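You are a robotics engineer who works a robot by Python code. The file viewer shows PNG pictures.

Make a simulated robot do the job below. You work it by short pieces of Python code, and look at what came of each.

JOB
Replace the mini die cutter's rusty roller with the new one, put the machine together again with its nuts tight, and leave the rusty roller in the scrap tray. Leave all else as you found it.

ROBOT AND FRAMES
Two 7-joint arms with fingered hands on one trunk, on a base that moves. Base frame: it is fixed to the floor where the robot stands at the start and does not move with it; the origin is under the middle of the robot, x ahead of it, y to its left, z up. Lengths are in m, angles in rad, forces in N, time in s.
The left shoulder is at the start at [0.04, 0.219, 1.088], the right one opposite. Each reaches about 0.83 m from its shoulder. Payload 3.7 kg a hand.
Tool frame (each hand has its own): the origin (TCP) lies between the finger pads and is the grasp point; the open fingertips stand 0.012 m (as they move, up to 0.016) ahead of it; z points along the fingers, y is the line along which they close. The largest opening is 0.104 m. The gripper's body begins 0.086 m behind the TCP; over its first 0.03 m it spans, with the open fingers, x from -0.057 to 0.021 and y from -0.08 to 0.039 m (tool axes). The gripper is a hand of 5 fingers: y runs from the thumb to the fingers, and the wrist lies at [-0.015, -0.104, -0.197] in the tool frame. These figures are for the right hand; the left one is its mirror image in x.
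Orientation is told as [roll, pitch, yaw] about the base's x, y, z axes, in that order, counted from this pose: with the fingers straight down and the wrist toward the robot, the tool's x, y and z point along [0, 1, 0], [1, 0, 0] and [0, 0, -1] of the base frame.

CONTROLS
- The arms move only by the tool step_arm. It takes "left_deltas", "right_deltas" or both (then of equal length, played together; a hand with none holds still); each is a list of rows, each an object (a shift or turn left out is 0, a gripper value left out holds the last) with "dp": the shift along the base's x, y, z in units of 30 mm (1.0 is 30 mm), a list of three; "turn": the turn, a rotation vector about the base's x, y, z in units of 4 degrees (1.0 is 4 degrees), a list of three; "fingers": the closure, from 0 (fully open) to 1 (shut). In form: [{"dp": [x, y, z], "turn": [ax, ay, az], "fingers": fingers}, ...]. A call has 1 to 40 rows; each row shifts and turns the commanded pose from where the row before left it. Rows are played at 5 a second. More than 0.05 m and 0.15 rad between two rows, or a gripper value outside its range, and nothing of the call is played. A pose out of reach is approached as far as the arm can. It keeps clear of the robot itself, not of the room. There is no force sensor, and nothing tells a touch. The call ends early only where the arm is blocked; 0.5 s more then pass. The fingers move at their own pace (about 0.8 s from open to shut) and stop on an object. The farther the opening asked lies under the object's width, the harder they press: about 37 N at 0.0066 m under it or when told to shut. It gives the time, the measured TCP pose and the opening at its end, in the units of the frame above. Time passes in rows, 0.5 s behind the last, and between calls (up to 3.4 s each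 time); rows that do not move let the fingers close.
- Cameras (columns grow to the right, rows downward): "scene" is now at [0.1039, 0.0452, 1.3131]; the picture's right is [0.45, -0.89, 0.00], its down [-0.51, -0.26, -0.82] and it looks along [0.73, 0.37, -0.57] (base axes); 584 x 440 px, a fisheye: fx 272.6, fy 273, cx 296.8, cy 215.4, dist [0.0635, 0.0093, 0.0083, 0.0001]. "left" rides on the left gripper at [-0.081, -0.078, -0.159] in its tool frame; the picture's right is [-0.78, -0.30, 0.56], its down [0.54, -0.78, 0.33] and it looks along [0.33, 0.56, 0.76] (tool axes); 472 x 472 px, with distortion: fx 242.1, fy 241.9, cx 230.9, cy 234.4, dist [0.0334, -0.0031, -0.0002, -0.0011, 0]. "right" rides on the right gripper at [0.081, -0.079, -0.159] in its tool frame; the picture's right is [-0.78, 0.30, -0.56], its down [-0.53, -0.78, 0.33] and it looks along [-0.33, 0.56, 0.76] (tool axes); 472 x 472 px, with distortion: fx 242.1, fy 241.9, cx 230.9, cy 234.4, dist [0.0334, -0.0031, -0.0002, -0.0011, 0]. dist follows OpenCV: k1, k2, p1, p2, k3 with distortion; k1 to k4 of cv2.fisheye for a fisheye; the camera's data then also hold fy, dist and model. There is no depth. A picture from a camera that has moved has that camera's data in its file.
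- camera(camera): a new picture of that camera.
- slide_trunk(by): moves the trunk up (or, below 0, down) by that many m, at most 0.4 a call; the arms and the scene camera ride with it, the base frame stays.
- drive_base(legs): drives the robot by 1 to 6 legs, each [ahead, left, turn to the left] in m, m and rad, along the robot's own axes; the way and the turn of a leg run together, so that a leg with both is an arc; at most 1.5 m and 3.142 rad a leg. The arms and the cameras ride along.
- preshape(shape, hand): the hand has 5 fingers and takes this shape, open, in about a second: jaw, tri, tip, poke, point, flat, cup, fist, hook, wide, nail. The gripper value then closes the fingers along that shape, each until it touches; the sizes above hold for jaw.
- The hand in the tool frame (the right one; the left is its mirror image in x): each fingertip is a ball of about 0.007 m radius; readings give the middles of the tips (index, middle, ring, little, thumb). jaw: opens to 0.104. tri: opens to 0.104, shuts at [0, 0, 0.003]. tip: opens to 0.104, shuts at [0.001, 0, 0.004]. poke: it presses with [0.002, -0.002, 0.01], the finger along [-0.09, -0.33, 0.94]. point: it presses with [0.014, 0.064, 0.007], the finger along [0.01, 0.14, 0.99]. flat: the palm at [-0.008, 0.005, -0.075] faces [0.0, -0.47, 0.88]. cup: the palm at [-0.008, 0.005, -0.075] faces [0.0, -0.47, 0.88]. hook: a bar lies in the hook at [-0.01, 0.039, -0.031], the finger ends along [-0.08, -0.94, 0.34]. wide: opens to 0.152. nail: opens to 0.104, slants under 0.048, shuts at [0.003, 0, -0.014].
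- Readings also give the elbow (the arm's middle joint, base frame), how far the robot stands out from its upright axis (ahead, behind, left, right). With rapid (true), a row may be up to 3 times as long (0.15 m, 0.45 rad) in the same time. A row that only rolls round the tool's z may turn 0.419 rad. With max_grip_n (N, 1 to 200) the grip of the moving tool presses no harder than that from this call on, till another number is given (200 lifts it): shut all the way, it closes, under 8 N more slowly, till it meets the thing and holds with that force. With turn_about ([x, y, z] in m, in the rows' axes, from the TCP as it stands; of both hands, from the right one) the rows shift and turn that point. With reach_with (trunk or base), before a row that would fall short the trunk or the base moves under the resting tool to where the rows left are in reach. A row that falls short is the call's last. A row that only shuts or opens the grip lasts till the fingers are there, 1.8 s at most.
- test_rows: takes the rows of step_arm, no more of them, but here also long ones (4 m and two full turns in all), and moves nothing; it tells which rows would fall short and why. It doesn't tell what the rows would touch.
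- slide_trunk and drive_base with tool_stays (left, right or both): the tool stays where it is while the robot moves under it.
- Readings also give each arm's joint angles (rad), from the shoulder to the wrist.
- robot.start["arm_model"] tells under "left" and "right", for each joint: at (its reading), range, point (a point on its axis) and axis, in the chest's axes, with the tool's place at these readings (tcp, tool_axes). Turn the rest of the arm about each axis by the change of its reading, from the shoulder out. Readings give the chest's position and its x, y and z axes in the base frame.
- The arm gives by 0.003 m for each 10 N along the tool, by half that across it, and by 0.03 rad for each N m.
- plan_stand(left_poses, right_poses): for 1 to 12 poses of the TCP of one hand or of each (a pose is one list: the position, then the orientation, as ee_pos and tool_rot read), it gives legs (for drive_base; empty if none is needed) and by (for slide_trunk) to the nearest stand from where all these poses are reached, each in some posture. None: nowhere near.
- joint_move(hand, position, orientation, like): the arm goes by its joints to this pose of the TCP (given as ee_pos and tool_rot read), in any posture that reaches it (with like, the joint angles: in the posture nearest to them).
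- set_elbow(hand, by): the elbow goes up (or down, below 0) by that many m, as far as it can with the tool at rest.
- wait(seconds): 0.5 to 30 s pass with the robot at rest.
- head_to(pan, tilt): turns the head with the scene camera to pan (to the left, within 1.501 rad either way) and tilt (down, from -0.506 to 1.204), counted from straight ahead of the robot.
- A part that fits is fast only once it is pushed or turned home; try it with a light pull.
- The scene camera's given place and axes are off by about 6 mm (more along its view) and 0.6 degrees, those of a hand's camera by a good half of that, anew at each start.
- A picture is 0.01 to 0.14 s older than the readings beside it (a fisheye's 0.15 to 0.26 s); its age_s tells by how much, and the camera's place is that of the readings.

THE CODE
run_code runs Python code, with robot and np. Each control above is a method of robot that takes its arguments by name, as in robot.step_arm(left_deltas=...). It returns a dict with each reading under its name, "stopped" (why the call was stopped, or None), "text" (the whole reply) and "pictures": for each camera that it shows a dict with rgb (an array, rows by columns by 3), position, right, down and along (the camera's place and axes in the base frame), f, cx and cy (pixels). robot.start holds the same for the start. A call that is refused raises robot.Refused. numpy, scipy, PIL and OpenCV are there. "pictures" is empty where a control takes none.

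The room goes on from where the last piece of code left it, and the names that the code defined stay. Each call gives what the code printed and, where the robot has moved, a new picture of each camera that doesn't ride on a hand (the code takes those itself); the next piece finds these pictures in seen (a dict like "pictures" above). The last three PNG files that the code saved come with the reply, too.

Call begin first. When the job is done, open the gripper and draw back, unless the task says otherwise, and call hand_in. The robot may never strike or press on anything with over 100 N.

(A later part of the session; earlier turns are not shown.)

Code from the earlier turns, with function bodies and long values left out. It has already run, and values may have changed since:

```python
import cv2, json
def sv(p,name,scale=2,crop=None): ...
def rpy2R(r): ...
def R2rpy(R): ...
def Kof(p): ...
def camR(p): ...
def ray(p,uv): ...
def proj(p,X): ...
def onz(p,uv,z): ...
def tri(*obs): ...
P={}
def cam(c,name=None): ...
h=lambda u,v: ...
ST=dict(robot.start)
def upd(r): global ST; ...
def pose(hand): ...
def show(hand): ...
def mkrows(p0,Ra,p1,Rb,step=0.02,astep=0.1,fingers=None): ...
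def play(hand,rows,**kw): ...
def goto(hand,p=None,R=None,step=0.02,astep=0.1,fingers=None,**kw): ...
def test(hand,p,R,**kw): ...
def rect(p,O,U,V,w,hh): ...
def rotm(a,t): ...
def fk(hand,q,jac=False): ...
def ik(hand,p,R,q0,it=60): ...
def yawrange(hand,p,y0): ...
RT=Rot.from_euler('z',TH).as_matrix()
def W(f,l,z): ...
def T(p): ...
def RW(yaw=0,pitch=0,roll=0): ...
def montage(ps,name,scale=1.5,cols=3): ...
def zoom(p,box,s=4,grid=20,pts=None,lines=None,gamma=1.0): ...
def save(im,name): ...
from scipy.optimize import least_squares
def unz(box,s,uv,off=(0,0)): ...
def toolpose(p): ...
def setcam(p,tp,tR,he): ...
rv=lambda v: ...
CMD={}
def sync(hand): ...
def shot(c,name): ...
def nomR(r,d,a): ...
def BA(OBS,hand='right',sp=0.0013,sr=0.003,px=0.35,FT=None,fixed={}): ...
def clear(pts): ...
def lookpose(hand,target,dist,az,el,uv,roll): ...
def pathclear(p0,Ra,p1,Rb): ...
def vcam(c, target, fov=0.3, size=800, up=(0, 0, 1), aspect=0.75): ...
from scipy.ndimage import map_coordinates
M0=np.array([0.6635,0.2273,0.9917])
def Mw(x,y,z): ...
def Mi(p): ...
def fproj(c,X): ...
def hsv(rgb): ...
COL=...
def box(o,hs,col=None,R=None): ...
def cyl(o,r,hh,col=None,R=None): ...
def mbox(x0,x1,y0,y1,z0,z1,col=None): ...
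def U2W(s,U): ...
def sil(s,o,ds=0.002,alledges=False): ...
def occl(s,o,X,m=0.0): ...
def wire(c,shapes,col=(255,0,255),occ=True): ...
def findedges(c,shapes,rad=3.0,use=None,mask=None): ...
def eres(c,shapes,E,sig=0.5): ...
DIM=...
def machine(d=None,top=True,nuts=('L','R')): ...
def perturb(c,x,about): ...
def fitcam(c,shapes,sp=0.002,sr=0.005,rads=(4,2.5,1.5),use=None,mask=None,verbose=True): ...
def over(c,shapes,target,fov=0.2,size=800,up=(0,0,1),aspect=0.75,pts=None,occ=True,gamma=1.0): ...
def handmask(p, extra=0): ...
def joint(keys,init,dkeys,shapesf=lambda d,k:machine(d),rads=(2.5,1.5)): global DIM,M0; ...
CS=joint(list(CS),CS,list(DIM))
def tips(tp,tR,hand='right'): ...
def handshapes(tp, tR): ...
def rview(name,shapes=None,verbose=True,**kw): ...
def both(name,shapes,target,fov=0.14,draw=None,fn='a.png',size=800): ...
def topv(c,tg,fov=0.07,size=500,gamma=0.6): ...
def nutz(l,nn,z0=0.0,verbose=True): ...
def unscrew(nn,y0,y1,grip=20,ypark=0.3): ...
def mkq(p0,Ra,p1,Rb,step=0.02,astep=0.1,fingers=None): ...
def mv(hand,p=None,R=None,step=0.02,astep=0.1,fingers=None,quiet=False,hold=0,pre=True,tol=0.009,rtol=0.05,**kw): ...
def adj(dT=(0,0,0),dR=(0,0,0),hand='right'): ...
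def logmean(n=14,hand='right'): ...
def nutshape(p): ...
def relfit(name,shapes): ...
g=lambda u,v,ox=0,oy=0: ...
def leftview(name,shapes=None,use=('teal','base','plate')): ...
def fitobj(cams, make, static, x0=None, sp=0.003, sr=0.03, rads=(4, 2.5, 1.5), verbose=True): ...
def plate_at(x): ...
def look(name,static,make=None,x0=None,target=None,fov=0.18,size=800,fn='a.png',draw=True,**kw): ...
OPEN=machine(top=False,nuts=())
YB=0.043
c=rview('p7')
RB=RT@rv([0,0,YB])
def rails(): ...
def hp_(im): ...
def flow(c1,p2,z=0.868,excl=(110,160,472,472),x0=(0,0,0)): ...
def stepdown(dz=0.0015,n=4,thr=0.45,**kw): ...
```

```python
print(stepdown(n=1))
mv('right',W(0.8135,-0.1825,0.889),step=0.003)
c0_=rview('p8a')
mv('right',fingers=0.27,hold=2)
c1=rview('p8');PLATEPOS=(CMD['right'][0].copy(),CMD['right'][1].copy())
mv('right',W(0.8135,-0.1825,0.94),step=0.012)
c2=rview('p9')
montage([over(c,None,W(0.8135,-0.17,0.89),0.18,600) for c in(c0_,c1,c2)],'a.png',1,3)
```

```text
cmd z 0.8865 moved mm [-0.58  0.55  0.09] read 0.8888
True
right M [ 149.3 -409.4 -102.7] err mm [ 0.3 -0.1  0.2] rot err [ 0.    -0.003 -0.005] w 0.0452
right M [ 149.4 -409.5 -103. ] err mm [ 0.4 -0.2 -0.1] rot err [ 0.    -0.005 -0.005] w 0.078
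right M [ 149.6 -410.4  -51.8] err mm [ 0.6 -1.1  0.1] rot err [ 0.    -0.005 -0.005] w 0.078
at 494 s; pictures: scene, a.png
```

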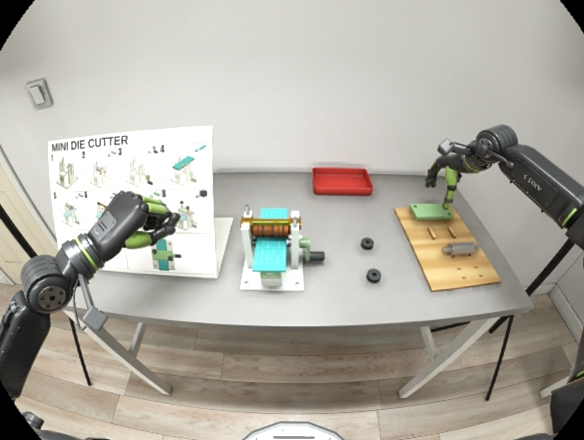

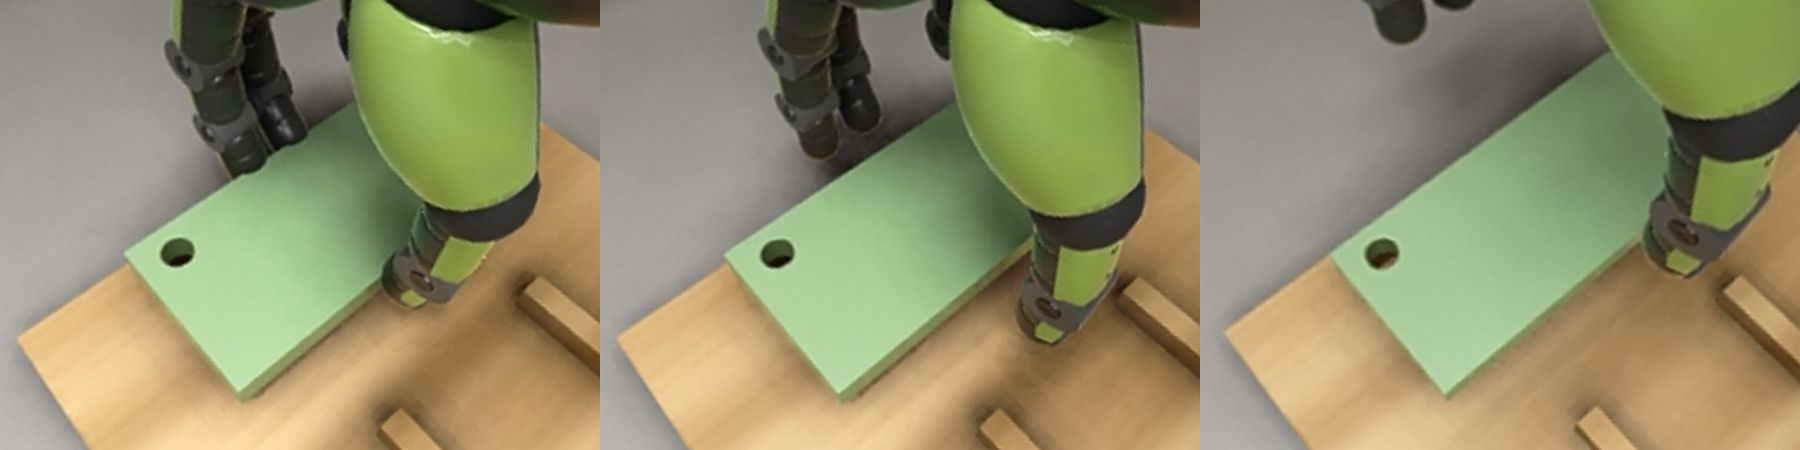

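```python
mv('right',W(0.72,-0.05,1.05),RW(0),step=0.025)
mv('right',fingers=0.6,hold=1)
views=[(0.0,-0.06,0.03,0),(0.05,-0.09,0.0,0.85),(0.03,-0.02,0.04,0.3),(0.0,0.0,0.04,-0.7)]
mv('right',Mw(0,-0.1,0.05),RW(0),step=0.025)
for i,v in enumerate(views):
    if i==2: mv('right',Mw(0.05,-0.09,0.04),RW(0.6))
    mv('right',Mw(*v[:3]),RW(v[3]),step=0.02,astep=0.12)
    rview('g%d'%i,OPEN)
l=leftview('Lg',OPEN)
montage([over(CS['g%d'%i],None,Mw(0,0,-0.02),0.15,900,gamma=0.8) for i in range(4)],'a.png',1,2)
save(over(l,None,Mw(0,0,-0.02),0.15,1100,gamma=0.8),'b.png')
```

```text
right M [  53.2 -278.3   59. ] err mm [-2.1 -1.5  0.8] rot err [ 0.005 -0.008  0.001] w 0.078
right M [  54.  -278.3   58.5] err mm [-1.3 -1.6  0.3] rot err [ 0.005 -0.005  0.003] w 0.0391
right M [   0.1 -102.7   51.2] err mm [ 0.1 -2.7  1.1] rot err [ 0.005 -0.005  0.003] w 0.0397
right M [ -3.2 -61.5  30.6] err mm [-3.1 -1.5  0.6] rot err [ 0.003 -0.003  0.003] w 0.0397
fit dT mm [ 2.6 -0.5 -0.2] dR [-0.001  -0.001  -0.0014] n [('teal', 128), ('base', 88)] rms 0.18 sd [0.28 0.17 0.34]
  tcp M mm [ -0.6 -62.   30.4] rpy [ 0.002  -0.004   0.0016] vis-cmd [-0.5 -2.   0.4]
right M [ 50.6 -90.7   0.2] err mm [ 0.6 -0.7  0.2] rot err [ 0.002 -0.006 -0.   ] w 0.0397
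fit dT mm [ 1.1 -0.8 -0.7] dR [-0.0005 -0.     -0.0007] n [('teal', 116), ('base', 102)] rms 0.24 sd [0.22 0.2  0.27]
  tcp M mm [ 51.7 -91.5  -0.5] rpy [-0.0034 -0.0056  0.8493] vis-cmd [ 1.7 -1.5 -0.5]
right M [ 50.2 -92.   40.9] err mm [ 0.3 -1.9  1. ] rot err [0.004 0.003 0.001] w 0.0397
right M [ 29.9 -20.5  40.1] err mm [ 0.  -0.4  0.2] rot err [-0.     0.    -0.006] w 0.0397
fit dT mm [ 0.6  0.5 -0.4] dR [-0.0007 -0.0006  0.0003] n [('teal', 144), ('base', 98)] rms 0.21 sd [0.23 0.19 0.32]
  tcp M mm [ 30.5 -20.   39.7] rpy [-0.0008 -0.0003  0.2943] vis-cmd [ 0.7  0.  -0.2]
right M [ 0.7 -0.6 41.2] err mm [ 0.8 -0.6  1.3] rot err [ 0.001 -0.    -0.003] w 0.0397
fit dT mm [-0.3  0.9 -1.3] dR [-0.0001  0.0003  0.0005] n [('teal', 153), ('base', 133)] rms 0.19 sd [0.21 0.22 0.28]
  tcp M mm [ 0.4  0.3 39.9] rpy [ 0.0007  0.0001 -0.7025] vis-cmd [0.5 0.3 0. ]
at 508 s; pictures: scene, a.png, b.png
```

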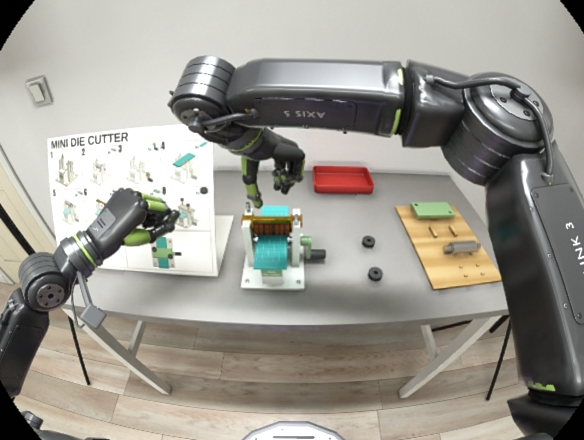

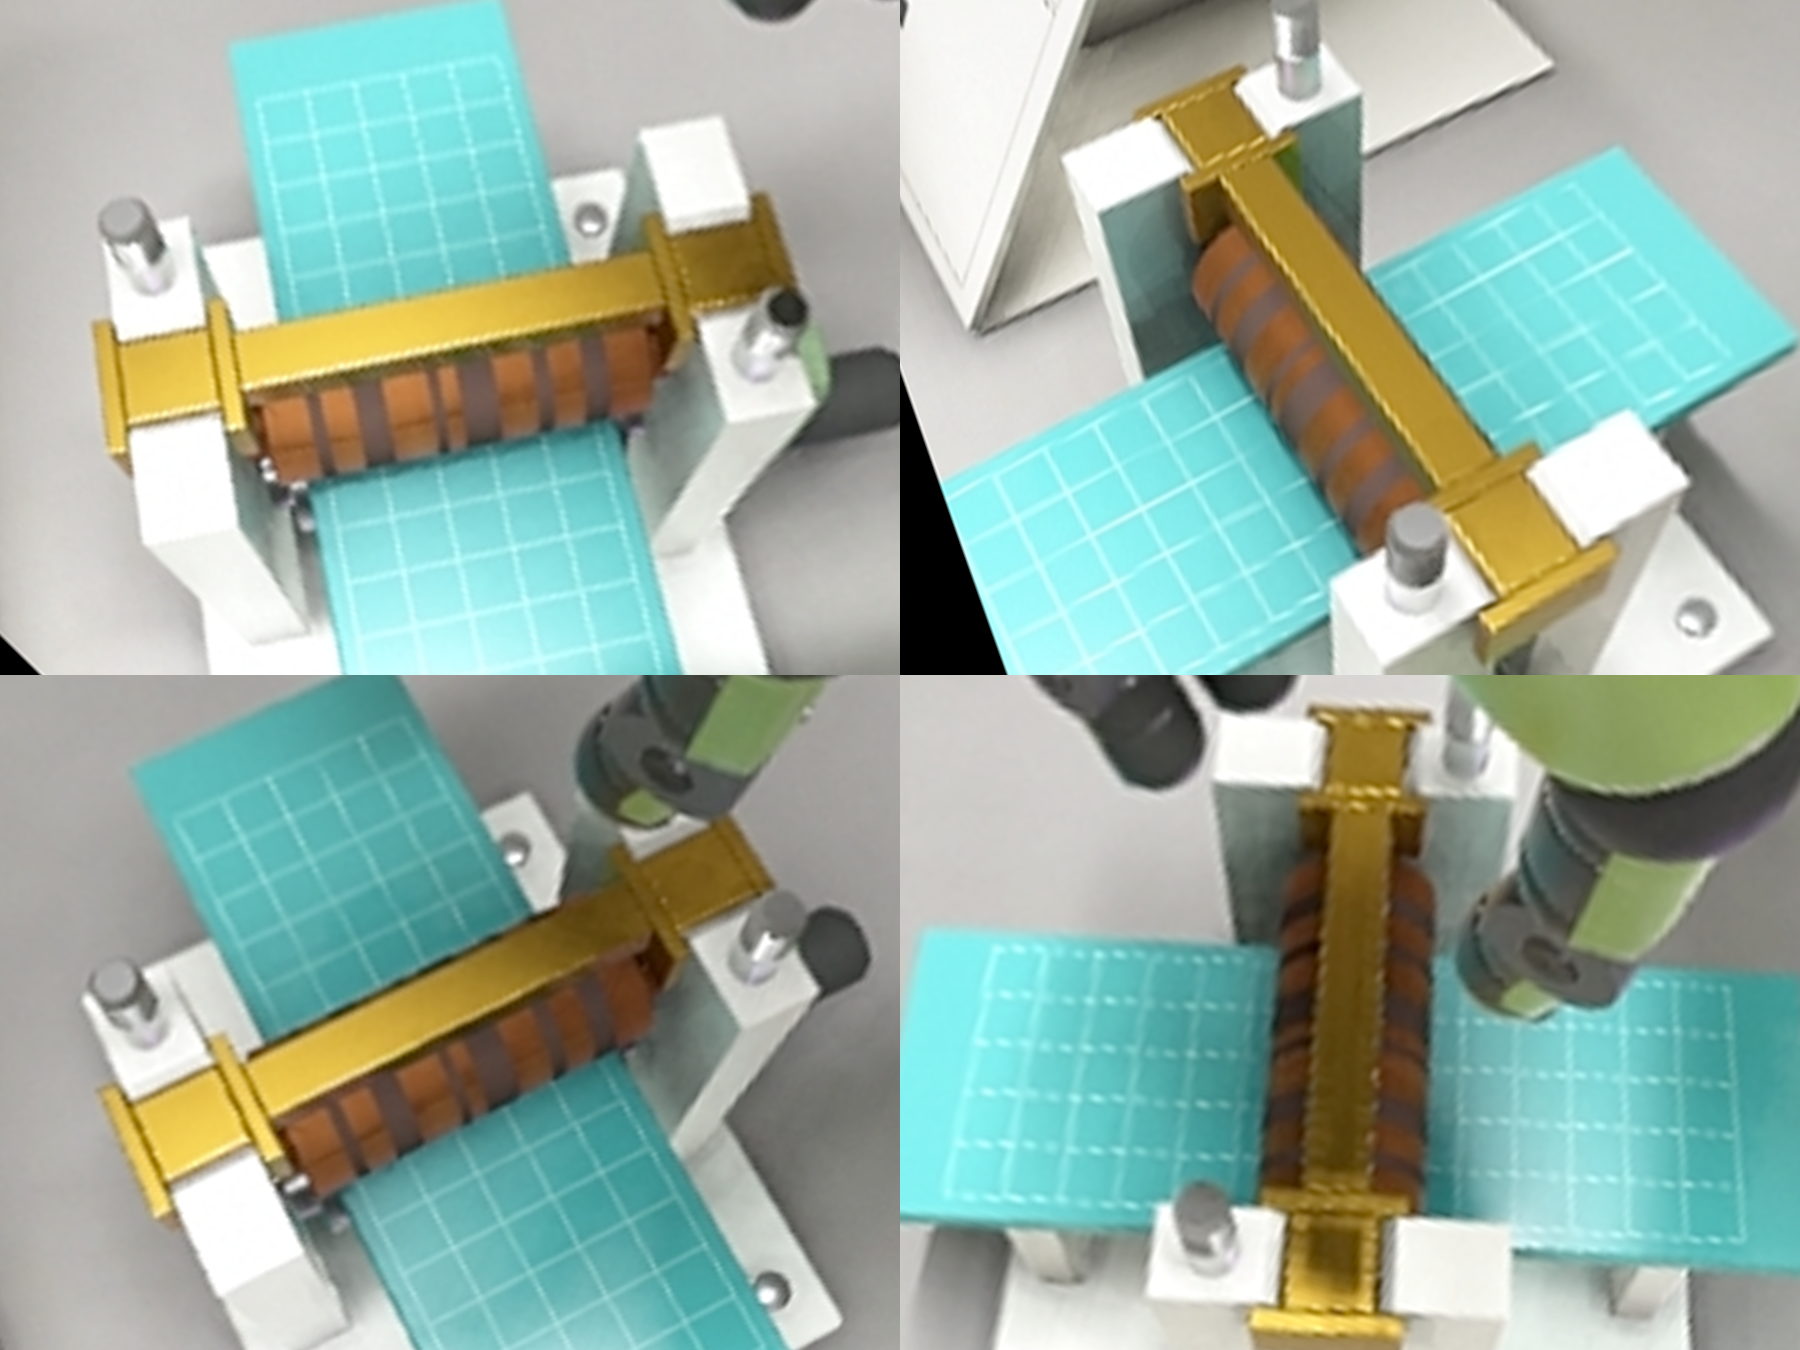

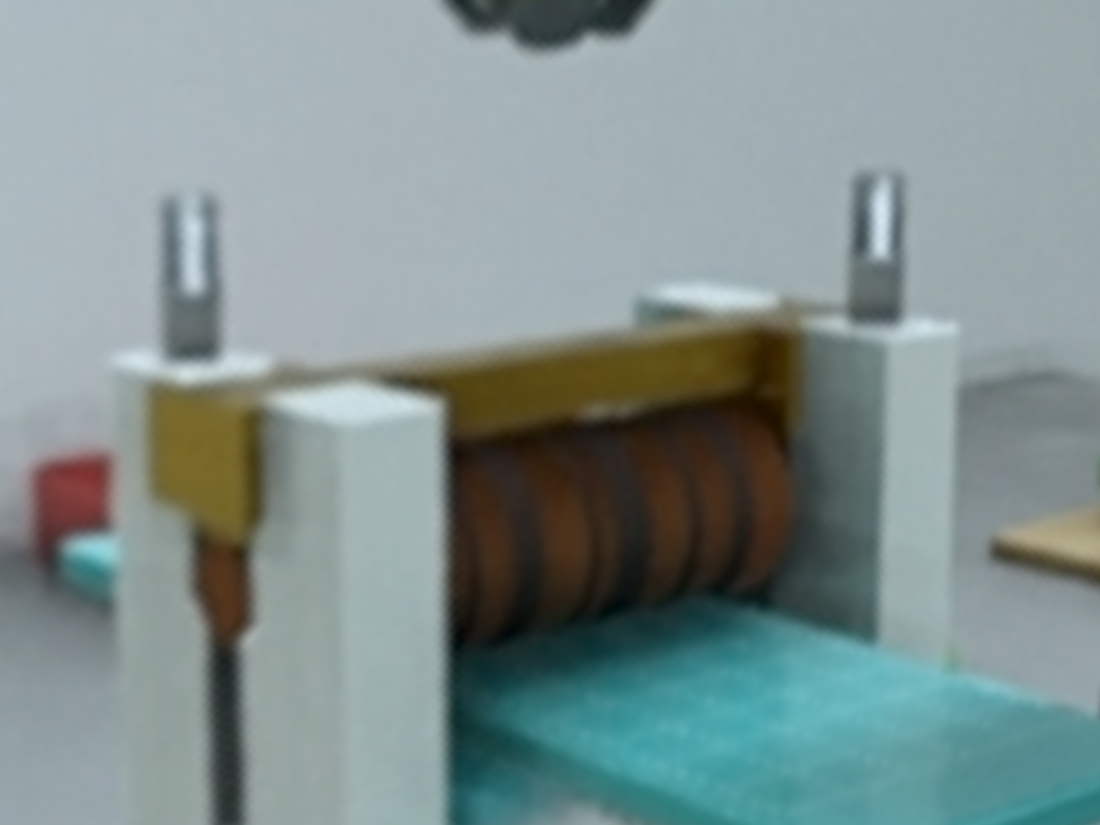

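```python
V=[vcam(CS['g%d'%i],Mw(0,0,-0.02),0.15,900) for i in range(4)];VL=vcam(CS['Lg'],Mw(0,0,-0.02),0.15,1100)
off=[(0,0),(900,0),(0,675),(900,675)]
def t4(l=None,**kw):
    o=[(V[int(k[1])],np.array(v)-off[int(k[1])]) for k,v in kw.items()]
    if l:o.append((VL,np.array(l)))
    X_,e=tri(*o);return np.round(Mi(X_)*1e3,1),e
print('postFL top front-outer',t4(v0=(143,545),v1=(1063,155),v2=(224,1294),v3=(1507,1313),l=(342,424)))
print('postFL top front-inner',t4(v0=(237,527),v1=(1099,208),v2=(305,1254),v3=(1510,1224),l=(445,402)))
print('postFR top front-outer',t4(v0=(813,398),v2=(819,990),l=(959,326)))
print('postFR top front-inner',t4(v0=(729,423),v1=(1332,582),v2=(750,1030),l=(889,335)))
print('postBR top back-inner',t4(v0=(640,128),v1=(1632,409),v3=(1213,782),l=(640,298)))
print('postBR top back-outer',t4(v0=(721,116),v1=(1689,479),v3=(1216,716)))
print('studL top',t4(v0=(123,224),v2=(113,981),v3=(1200,1210),l=(190,194)))
print('studR top',t4(v0=(788,306),v1=(1416,531),v2=(779,914),l=(879,174)))
print('flangeL outer back',t4(v0=(93,324),v1=(1240,66),v2=(101,1092),v3=(1251,1330),l=(152,391)))
print('flangeL outer front',t4(v0=(108,452),v1=(1135,112),v2=(157,1215),v3=(1402,1338),l=(247,408)))
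print('flangeR outer front',t4(v1=(1488,629),v2=(776,884),v3=(1431,712)))
print('flangeR outer back',t4(v0=(766,193),v1=(1617,551),v3=(1309,708)))
zt=M0[2]-0.0105
for n_,i,uv in [('innerL back',0,(221,299)),('innerL front',0,(243,422)),('innerL front o',0,(228,425)),('outerL i',0,(124,449)),('barFL',0,(241,388)),('barFR',0,(662,303)),('barBL',0,(231,329)),('barBR',0,(651,252)),('slotFL o',0,(129,429)),('slotFL i',0,(220,415)),('slotBR i',0,(667,218)),('slotBR o',0,(749,203)),('slotBL',3,(1284,1214)),('slotFL',3,(1393,1217)),('slotBL',3,(1278,1300)),('slotFL',3,(1388,1304)),('blk',3,(1293,1214)),('blk',3,(1380,1217))]:
    print(n_,np.round(Mi(onz(V[i],np.array(uv)-off[i],zt))*1e3,1))
def ony(v,uv,y):
    d=ray(v,uv)@RT;o=Mi(v['position']);return np.round((o+d*(y-o[1])/d[1])*1e3,1)
def onx(v,uv,x):
    d=ray(v,uv)@RT;o=Mi(v['position']);return np.round((o+d*(x-o[0])/d[0])*1e3,1)
print('flange bottom',ony(VL,(247,546),0.056),ony(VL,(154,493),0.056),'slot bottom',ony(VL,(230,645),0.0525),ony(VL,(196,590),0.0525),ony(VL,(255,622),0.0525))
print('bar',onx(VL,(600,355),-0.005),onx(VL,(600,402),-0.005),'roller top/bot',onx(VL,(600,420),0),onx(VL,(600,620),0))
```

```text
postFL top front-outer (array([-26.4,  52.3, -10.4]), [[3.1, -1.6], [0.7, 2.6], [-4.9, -0.9], [3.7, 2.1], [0.1, -2.3]])
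postFL top front-inner (array([-26.6,  38.4,  -9.9]), [[0.3, -2.1], [-2.8, 2.0], [-1.4, -2.9], [3.3, -1.6], [-3.9, 1.2]])
postFR top front-outer (array([-26.2, -52.7, -10.2]), [[2.9, 4.2], [-1.4, -2.4], [-2.8, -0.3]])
postFR top front-inner (array([-26.8, -38.8, -10. ]), [[2.3, 0.3], [-1.5, -0.2], [-4.8, -1.8], [3.2, 0.2]])
postBR top back-inner (array([ 26.4, -38.8, -10.7]), [[1.5, 2.6], [-1.0, 2.7], [-1.2, -1.2], [-4.9, -1.8]])
postBR top back-outer (array([ 26.6, -52.5, -10.4]), [[-1.5, -2.0], [1.6, 0.9], [2.7, 0.8]])
studL top (array([16.7, 45.8, 11.1]), [[-2.6, -5.2], [0.2, 2.4], [4.3, -4.4], [-2.2, 3.4]])
studR top (array([-17.6, -45.5,  10.8]), [[-0.8, 4.7], [2.6, -4.8], [2.1, -2.7], [1.4, 1.4]])
flangeL outer back (array([ 10.7,  56.1, -11.4]), [[0.6, 1.9], [1.3, 2.0], [-0.3, 0.6], [1.0, -1.9], [-5.6, -2.8]])
flangeL outer front (array([-11.1,  56. , -10.8]), [[1.9, 0.9], [-0.8, -0.2], [-1.0, -0.8], [1.4, -3.1], [-5.2, 1.0]])
flangeR outer front (array([-10.3, -55.6,  -9.6]), [[9.1, -7.9], [5.8, 13.3], [-3.9, -2.1]])
flangeR outer back (array([ 10.6, -55.8, -10.8]), [[-1.0, 0.3], [0.9, 0.2], [0.5, -0.4]])
innerL back [ 10.6  35.4 -10.5]
innerL front [-10.6  35.1 -10.5]
innerL front o [-10.5  37.5 -10.5]
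outerL i [-11.   53.7 -10.5]
barFL [ -5.   34.6 -10.5]
barFR [ -4.9 -33.8 -10.5]
barBL [  5.2  34.6 -10.5]
barBR [  4.2 -34.4 -10.5]
slotFL o [ -8.   52.6 -10.5]
slotFL i [ -8.7  38.4 -10.5]
slotBR i [  9.6 -38.6 -10.5]
slotBR o [  9.4 -52.6 -10.5]
slotBL [  7.5  39.  -10.5]
slotFL [ -8.8  38.5 -10.5]
slotBL [  7.3  52.1 -10.5]
slotFL [ -8.7  51.7 -10.5]
blk [  6.1  38.9 -10.5]
blk [ -6.8  38.6 -10.5]
flange bottom [-11.5  56.  -27.2] [ 10.   56.  -24.7] slot bottom [ -1.3  52.5 -42.5] [  6.4  52.5 -37.1] [ -7.3  52.5 -38.2]
bar [ -5.   -4.6 -11.9] [ -5.   -4.7 -18.4] roller top/bot [  0.   -9.  -22.2] [ -0.   -9.2 -51.1]
at 508 s; pictures: none, as the robot has not moved
```

```python
def frame(roll=True):
    S=machine(top=False,nuts=());del S['postL'],S['postR'],S['roll']
    for sy,n1 in((1,'L'),(-1,'R')):
        for sx,n2 in((1,'B'),(-1,'F')):
            S['post'+n2+n1]=mbox(sx*0.0078,sx*0.0265,sy*0.0385,sy*0.0525,DIM['bz1'],-0.0103)
        S['stud'+n1]=cyl(Mw(sy*0.0172,sy*0.0456,0.0004),0.0032,0.0107)
    if roll: S['roll']=cyl(Mw(0,0,-0.0363),0.0145,0.035,None,RT@rv([np.pi/2,0,0]))
    return S
def bridge_at(x):
    R=RT@rv(x[3:]);o=Mw(*x[:3])   # origin: middle of the top face
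    def b(x0,y0,y1,z1): return box(o+R@np.array([0,(y0+y1)/2,z1/2]),[x0,abs(y1-y0)/2,-z1/2],'brass',R)
    S={'bar':b(0.0049,-0.0352,0.0352,-0.0078)}
    for s in(1,-1):
        S['fi%d'%s]=b(0.0108,s*0.0352,s*0.0376,-0.0155);S['fo%d'%s]=b(0.0108,s*0.0536,s*0.056,-0.0155);S['bl%d'%s]=b(0.0067,s*0.0376,s*0.0536,-0.0155)
    return S
COL['brass']=lambda h:(h[:,0]>16)&(h[:,0]<34)&(h[:,1]>100)
FR_=frame()
xb=fitobj([CS['g%d'%i] for i in range(4)]+[CS['Lg']],bridge_at,FR_,[0,0,-0.0108,0,0,0],rads=(2,1.5))
montage([over(CS[k],{**FR_,**bridge_at(xb)},Mw(0,0,-0.02),0.15,800) for k in('g0','Lg')],'b.png',1,2)
mv('right',Mw(0,0,0.03),RW(0),fingers=0.68)
mv('right',Mw(0,0,0.005),step=0.008)
c=rview('q0',{**FR_,**{k:dict(v,col=None) for k,v in bridge_at(xb).items()}})
mv('right',Mw(0,0,-0.0102),step=0.004)
c,l,x=look('q1',FR_,bridge_at,xb,fov=0.15,draw=False,rads=(2,1.5));print(ST['right_fingertips'])
```

```text
obj mm [  0.2   0.  -11.4] rot [-0.0015  0.0093  0.0027] n [94, 64, 80, 113, 85] rms 0.44 sd [ 0.1  0.1  0.2  6.4 17.6  2.8]
right M [ 0.1 -1.  30.7] err mm [ 0.2 -1.   0.7] rot err [-0.     0.001  0.   ] w 0.0304
right M [-1.2 -1.8  5.2] err mm [-1.  -1.8  0.1] rot err [ 0.002  0.001 -0.002] w 0.0304
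fit dT mm [ 1.6  1.2 -0.8] dR [-0.0002  0.0005 -0.0003] n [('teal', 122), ('base', 115)] rms 0.22 sd [0.15 0.18 0.3 ]
  tcp M mm [ 0.4 -0.6  4.4] rpy [ 0.0018  0.0015 -0.0023] vis-cmd [ 0.6 -0.6 -0.7]
right M [-0.3 -1.5 -9.7] err mm [-0.2 -1.4  0.5] rot err [-0.     0.001 -0.005] w 0.0304
fit dT mm [ 1.4  1.6 -1.6] dR [0.0003 0.0012 0.0008] n [('teal', 117), ('base', 116)] rms 0.23 sd [0.13 0.16 0.29]
  tcp M mm [  1.1   0.2 -11.3] rpy [ 0.0003  0.0022 -0.0042] vis-cmd [ 1.2  0.2 -1.2]
obj mm [  0.6  -0.  -11.7] rot [ 0.0139 -0.0096  0.009 ] n [53, 56] rms 0.37 sd [ 0.3  0.2  0.4  9.9 24.4  8.6]
  part - tcp mm [-0.5 -0.2 -0.4]
[[0.008, 0.0229, 0.0038], [-0.0093, 0.0237, 0.0035], [-0.0235, -0.0072, -0.0547], [-0.0372, -0.0082, -0.0612], [-0.0004, -0.0242, 0.0038]]
at 513 s; pictures: scene, b.png, a.png
```

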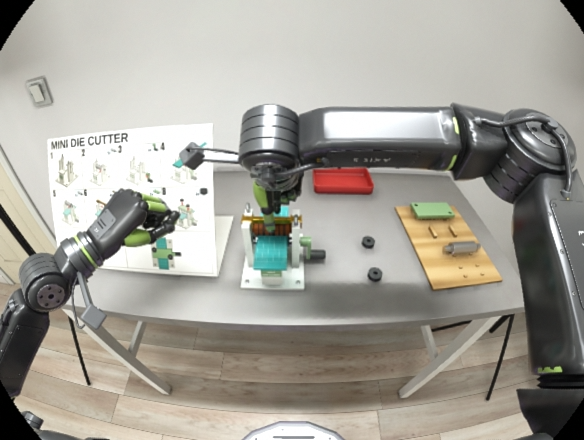

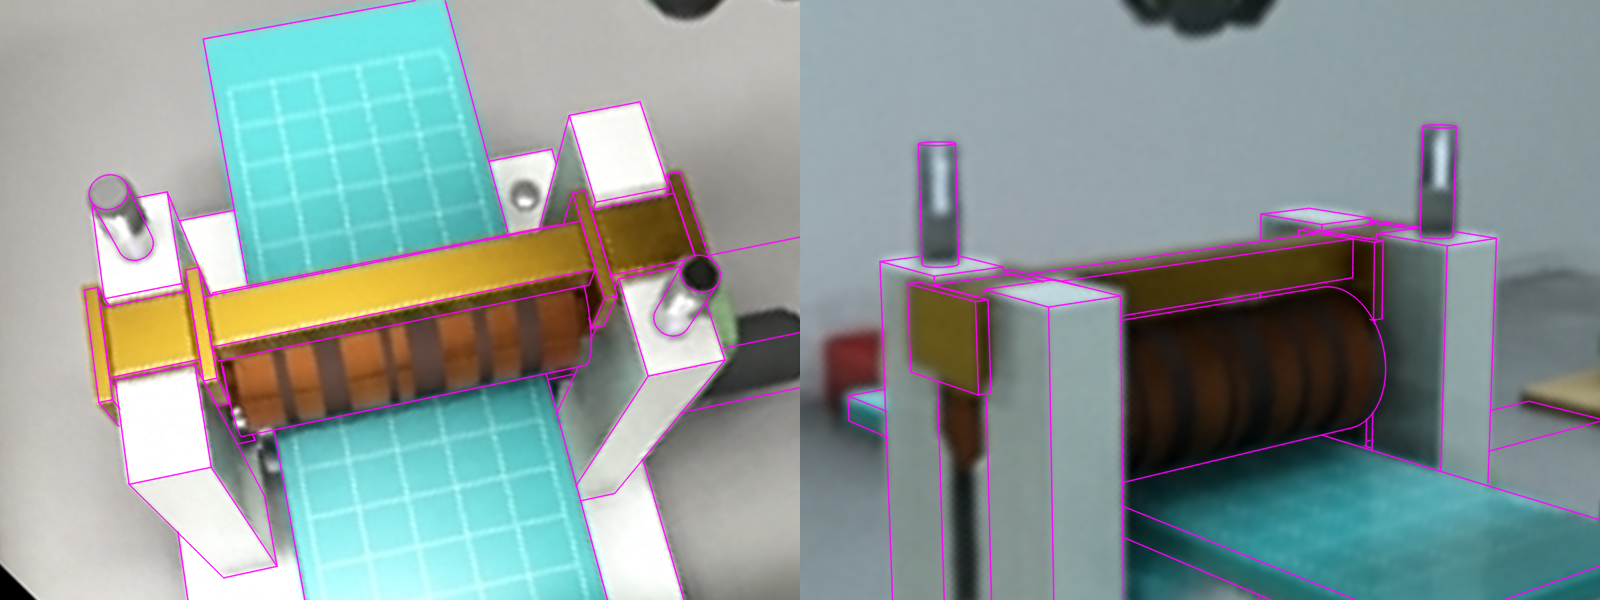

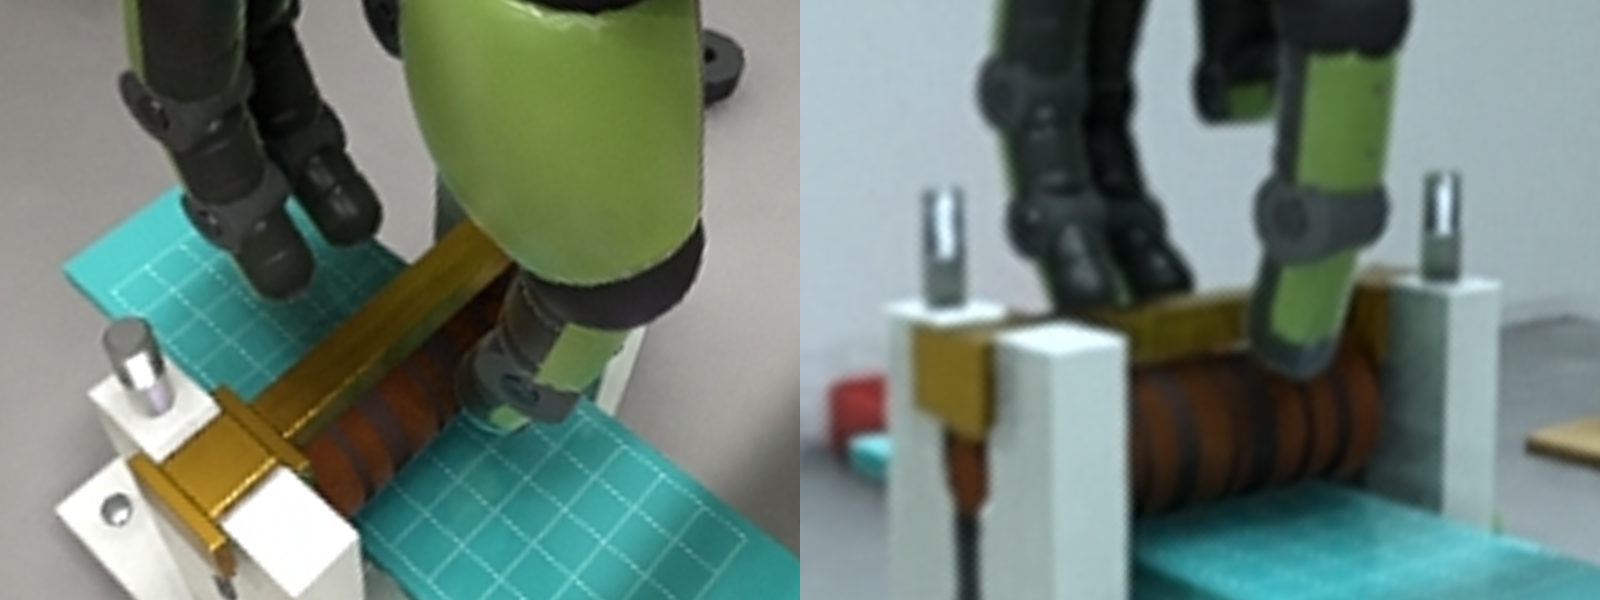

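```python
adj((0.0007,0,-0.0007))
mv('right',Mw(0,0,-0.0106),step=0.004)
mv('right',fingers=1.0,hold=3,max_grip_n=18);print(ST['right_fingertips'])
c,l,x=look('q2',FR_,bridge_at,xb,fn=None,rads=(2,1.5))
mv('right',Mw(0,0,-0.0046),step=0.002)
c,l,x=look('q3',FR_,bridge_at,xb+[0,0,0.006,0,0,0],fov=0.15,rads=(3,2,1.5))
```

```text
right M [ -1.    0.  -10.4] err mm [-1.  -0.1  0.2] rot err [-0.     0.001 -0.004] w 0.0304
right M [ -1.5   0.1 -10.4] err mm [-1.5  0.   0.2] rot err [-0.     0.001 -0.004] w 0.0036
[[0.0092, 0.0094, 0.0041], [-0.0099, 0.0102, 0.0031], [-0.0249, -0.0078, -0.0616], [-0.0363, -0.0086, -0.0687], [0.0002, -0.0086, 0.0033]]
fit dT mm [ 1.9  0.4 -0.5] dR [0.0003 0.001  0.0006] n [('teal', 131), ('base', 116)] rms 0.22 sd [0.13 0.16 0.27]
  tcp M mm [  0.4   0.5 -10.9] rpy [ 0.0003  0.002  -0.0034] vis-cmd [ 0.4  0.5 -0.3]
obj mm [  0.3   0.1 -11.1] rot [ 0.0089  0.0103 -0.0047] n [35, 42] rms 0.37 sd [ 0.4  0.2  0.5  8.9 25.2  9.8]
  part - tcp mm [-0.1 -0.5 -0.2]
right M [-2.1 -0.9 -4.9] err mm [-2.1 -1.  -0.3] rot err [-0.    -0.001 -0.005] w 0.0034
fit dT mm [ 1.7  1.3 -0.6] dR [0.0005 0.0007 0.0006] n [('teal', 131), ('base', 116)] rms 0.23 sd [0.16 0.16 0.28]
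  tcp M mm [-0.5  0.4 -5.5] rpy [ 0.0005 -0.0003 -0.0044] vis-cmd [-0.4  0.3 -0.9]
obj mm [-0.1 -0.2 -6.2] rot [-0.0126  0.0226 -0.0029] n [47, 53] rms 0.4 sd [ 0.4  0.2  0.3  7.8 24.3  9.9]
  part - tcp mm [ 0.4 -0.6 -0.7]
at 516 s; pictures: scene, a.png
```

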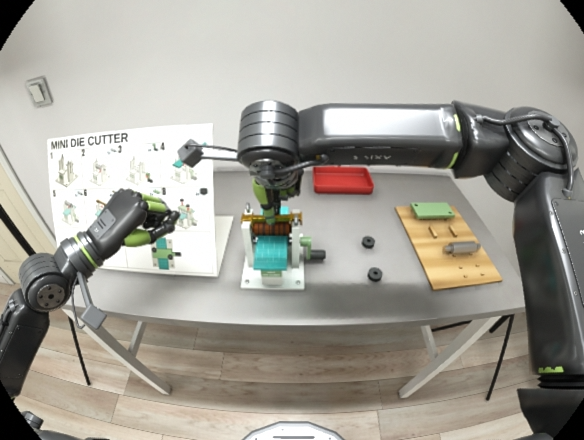

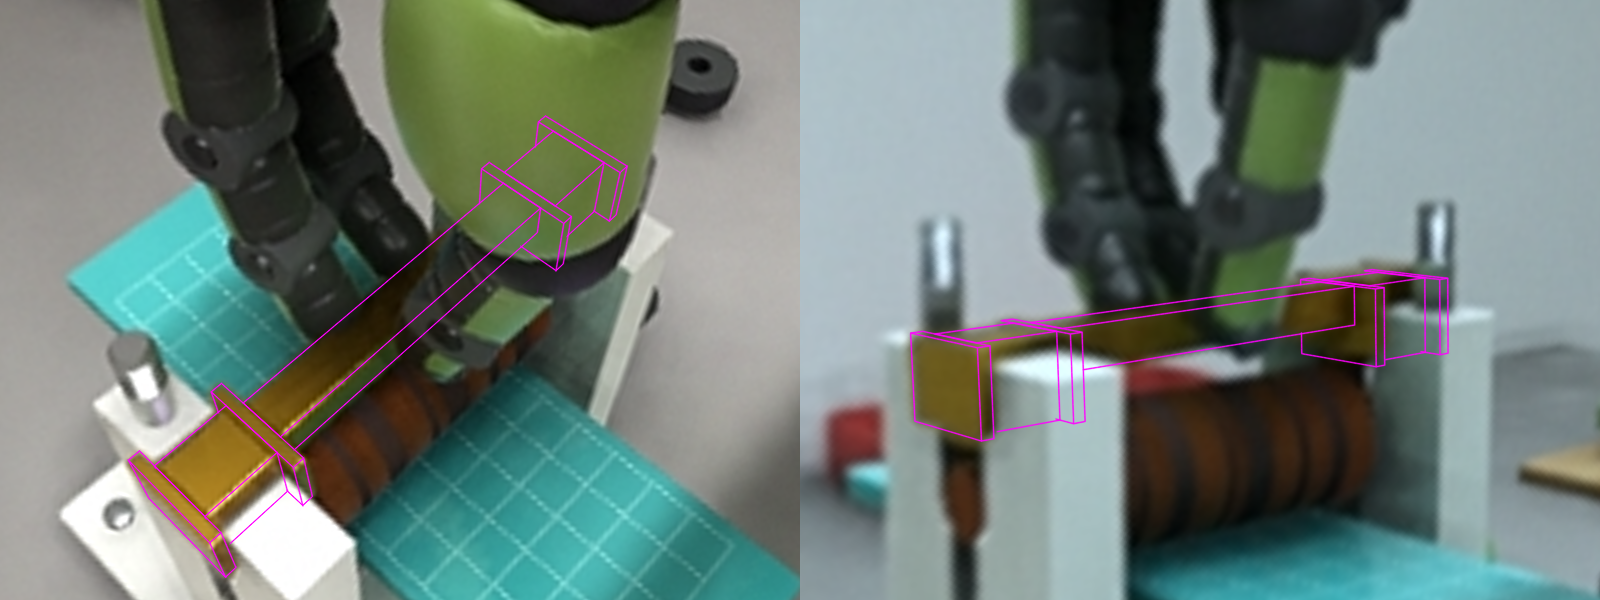

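```python
mv('right',Mw(0,0,0.0045),step=0.002)
c,l,x=look('q4',FR_,bridge_at,xb+[0,0,0.0145,0,0,0],fn=None,rads=(3,2,1.5))
mv('right',Mw(0,0,0.018),step=0.002)
c,l,x=look('q5',FR_,bridge_at,xb+[0,0,0.028,0,0,0],fov=0.15,rads=(3,2,1.5),fn='b.png',size=600)
mv('right',Mw(0,0,0.04),step=0.006)
c,l,x=look('q6',FR_,bridge_at,xb+[0,0,0.05,0,0,0],fov=0.15,rads=(3,2,1.5),draw=False,target=Mw(0,0,0.005))
```

```text
right M [-1.3  0.6  4.5] err mm [-1.3  0.5  0.1] rot err [-0.     0.001 -0.005] w 0.0034
fit dT mm [ 1.7  0.1 -0.8] dR [0.     0.0009 0.0008] n [('teal', 130), ('base', 115)] rms 0.23 sd [0.16 0.18 0.3 ]
  tcp M mm [0.3 0.6 3.7] rpy [ 0.      0.0019 -0.0042] vis-cmd [ 0.4  0.6 -0.7]
obj mm [ 1.3 -0.   2.6] rot [-0.0012  0.018   0.0235] n [49, 52] rms 0.35 sd [ 0.5  0.2  0.3  6.3 22.8 12.2]
  part - tcp mm [ 1.  -0.7 -1.1]
right M [-1.8 -0.5 18.8] err mm [-1.8 -0.6  0.9] rot err [-0.    -0.001 -0.004] w 0.0037
fit dT mm [ 1.3  0.5 -1.2] dR [0.0003 0.0007 0.0005] n [('teal', 137), ('base', 115)] rms 0.23 sd [0.18 0.19 0.32]
  tcp M mm [-0.6  0.  17.6] rpy [ 0.0003 -0.0003 -0.0035] vis-cmd [-0.6 -0.1 -0.3]
obj mm [-0.1 -0.6 16.9] rot [-0.0053  0.0258  0.0236] n [60, 73] rms 0.44 sd [ 0.3  0.2  0.3  6.  23.5  7.3]
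  part - tcp mm [ 0.5 -0.7 -0.7]
right M [-0.7 -0.3 42.9] err mm [-0.6 -0.3  2.8] rot err [-0.     0.001 -0.004] w 0.0037
fit dT mm [ 0.8  0.7 -1.2] dR [0.0004 0.0007 0.0003] n [('teal', 138), ('base', 114)] rms 0.23 sd [0.2  0.22 0.37]
  tcp M mm [ 0.1  0.4 41.8] rpy [ 0.0004  0.0017 -0.0037] vis-cmd [0.2 0.3 1.6]
obj mm [ 0.7 -0.5 40.4] rot [-0.001   0.0255  0.0185] n [60, 76] rms 0.45 sd [ 0.3  0.2  0.3  5.8 23.1  6.1]
  part - tcp mm [ 0.6 -0.9 -1.4]
at 520 s; pictures: scene, b.png, a.png
```

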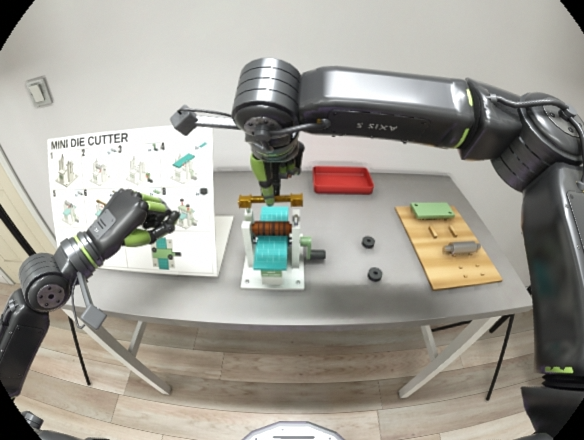

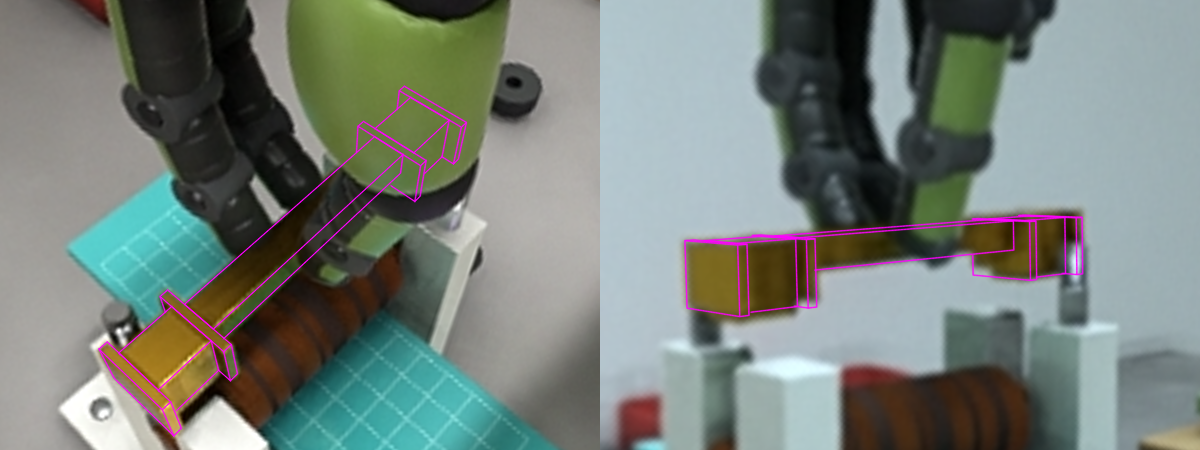

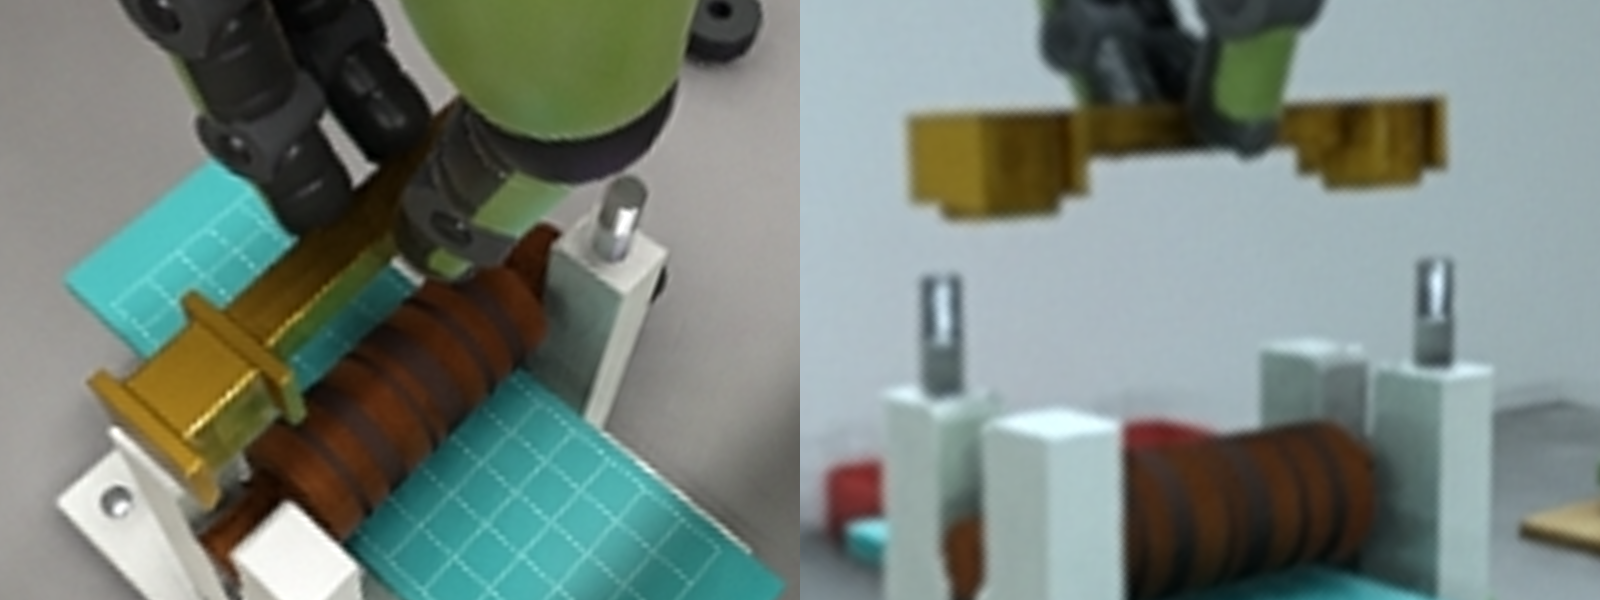

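```python
def bridge_at(x):
    R=RT@rv(x[3:]);o=Mw(*x[:3])   # origin: middle of the top face
    def b(x0,y0,y1,z1): return box(o+R@np.array([0,(y0+y1)/2,z1/2]),[x0,abs(y1-y0)/2,-z1/2],'brass',R)
    S={'bar':b(0.0049,-0.0352,0.0352,-0.0082)}
    for s in(1,-1):
        S['fi%d'%s]=b(0.0108,s*0.0352,s*0.0376,-0.0148);S['fo%d'%s]=b(0.0108,s*0.0536,s*0.056,-0.0148);S['bl%d'%s]=b(0.0067,s*0.0376,s*0.0536,-0.0185)
    return S
mv('right',Mw(0,0,0.055))
mv('right',W(0.80,0.02,1.03),RW(0),step=0.02)
mv('right',W(0.80,0.02,0.90),step=0.015)
mv('right',W(0.80,0.02,0.885),step=0.004)
print(stepdown(n=6,z=0.8613))
sv(P['sd'],'right.png',1.5)
```

```text
right M [ 0.2 -0.3 56.9] err mm [ 0.3 -0.4  1.8] rot err [-0.    -0.001 -0.004] w 0.0038
right M [ 134.2 -205.6   37.9] err mm [-1.1  1.2 -0.4] rot err [ 0.001 -0.006 -0.002] w 0.0037
right M [ 133.5 -208.1  -90.7] err mm [-1.8 -1.3  1.2] rot err [ 0.001 -0.006 -0.002] w 0.0033
right M [ 133.9 -207.7 -104.3] err mm [-1.4 -0.9  2.6] rot err [ 0.001 -0.004 -0.002] w 0.0015
cmd z 0.8834 moved mm [ 1.47 -0.24 -2.69] read 0.8854
cmd z 0.8819 moved mm [-0.71  0.31 -0.59] read 0.8834
True
at 530 s; pictures: scene, right.png
```

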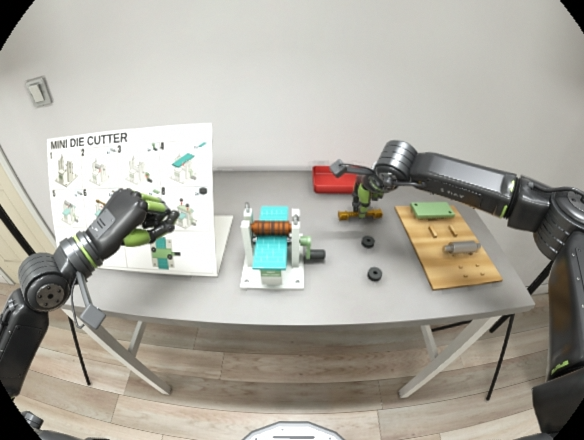

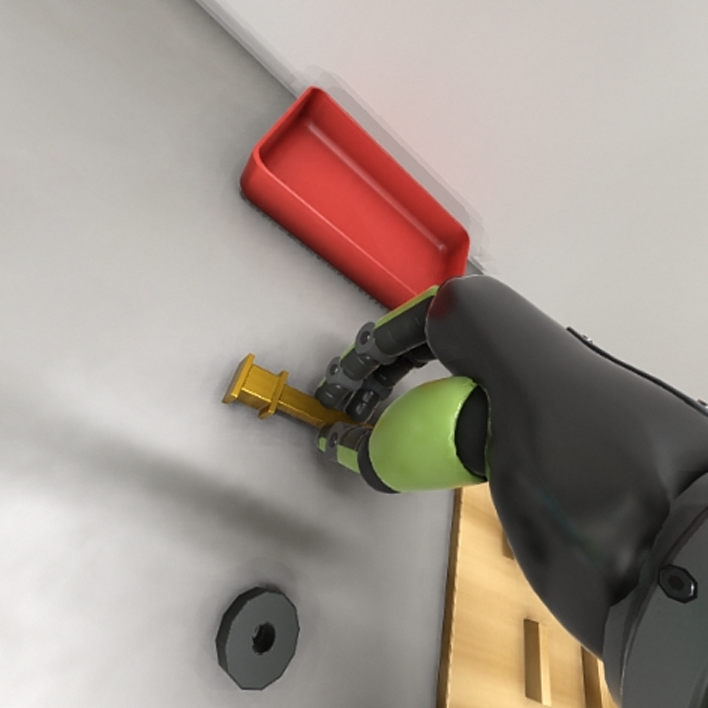

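```python
print(ST['right_fingertips'])
for i in range(3):
    stepdown(n=1,z=0.8613)
c=CS['sd'];print(ST['right_fingertips'])
def inhand(c,dp,dr): # part pose from the hand's pose (table axes)
    return np.r_[Mi(c['tp'])+np.array(dp),dr]
x=fitobj([c],bridge_at,handshapes(c['tp'],c['tR']),inhand(c,[0.0005,-0.0008,-0.001],[0,0.02,0.02]),sp=0.001,sr=0.02,rads=(3,2,1.5))
print((x[:3]-Mi(c['tp']))*1e3)
montage([over(CS['q6'],None,CS['q6']['tp'],0.15,700),over(c,bridge_at(x),c['tp'],0.15,700)],'a.png',1,2)
```

```text
[[0.0101, 0.008, 0.0042], [-0.009, 0.0111, 0.0031], [-0.0256, -0.0052, -0.0652], [-0.0373, -0.0047, -0.0711], [-0.0018, -0.009, 0.0041]]
cmd z 0.8804 moved mm [ 1.14 -1.14 -3.43] read 0.8815
cmd z 0.8789 moved mm [-1.11  0.83 -1.15] read 0.8806
cmd z 0.8774 moved mm [ 0.15 -0.17  0.18] read 0.8803
[[0.0094, 0.0104, 0.0032], [-0.009, 0.0111, 0.0031], [-0.0256, -0.0052, -0.0652], [-0.0373, -0.0047, -0.0711], [-0.0005, -0.0089, 0.0042]]
obj mm [ 134.2 -207.  -112.1] rot [0.0153 0.0177 0.0531] n [78] rms 0.36 sd [ 0.5  0.2  0.8 14.3 17.8 10.1]
[ 0.2829  0.0387 -0.5859]
at 532 s; pictures: scene, a.png
```

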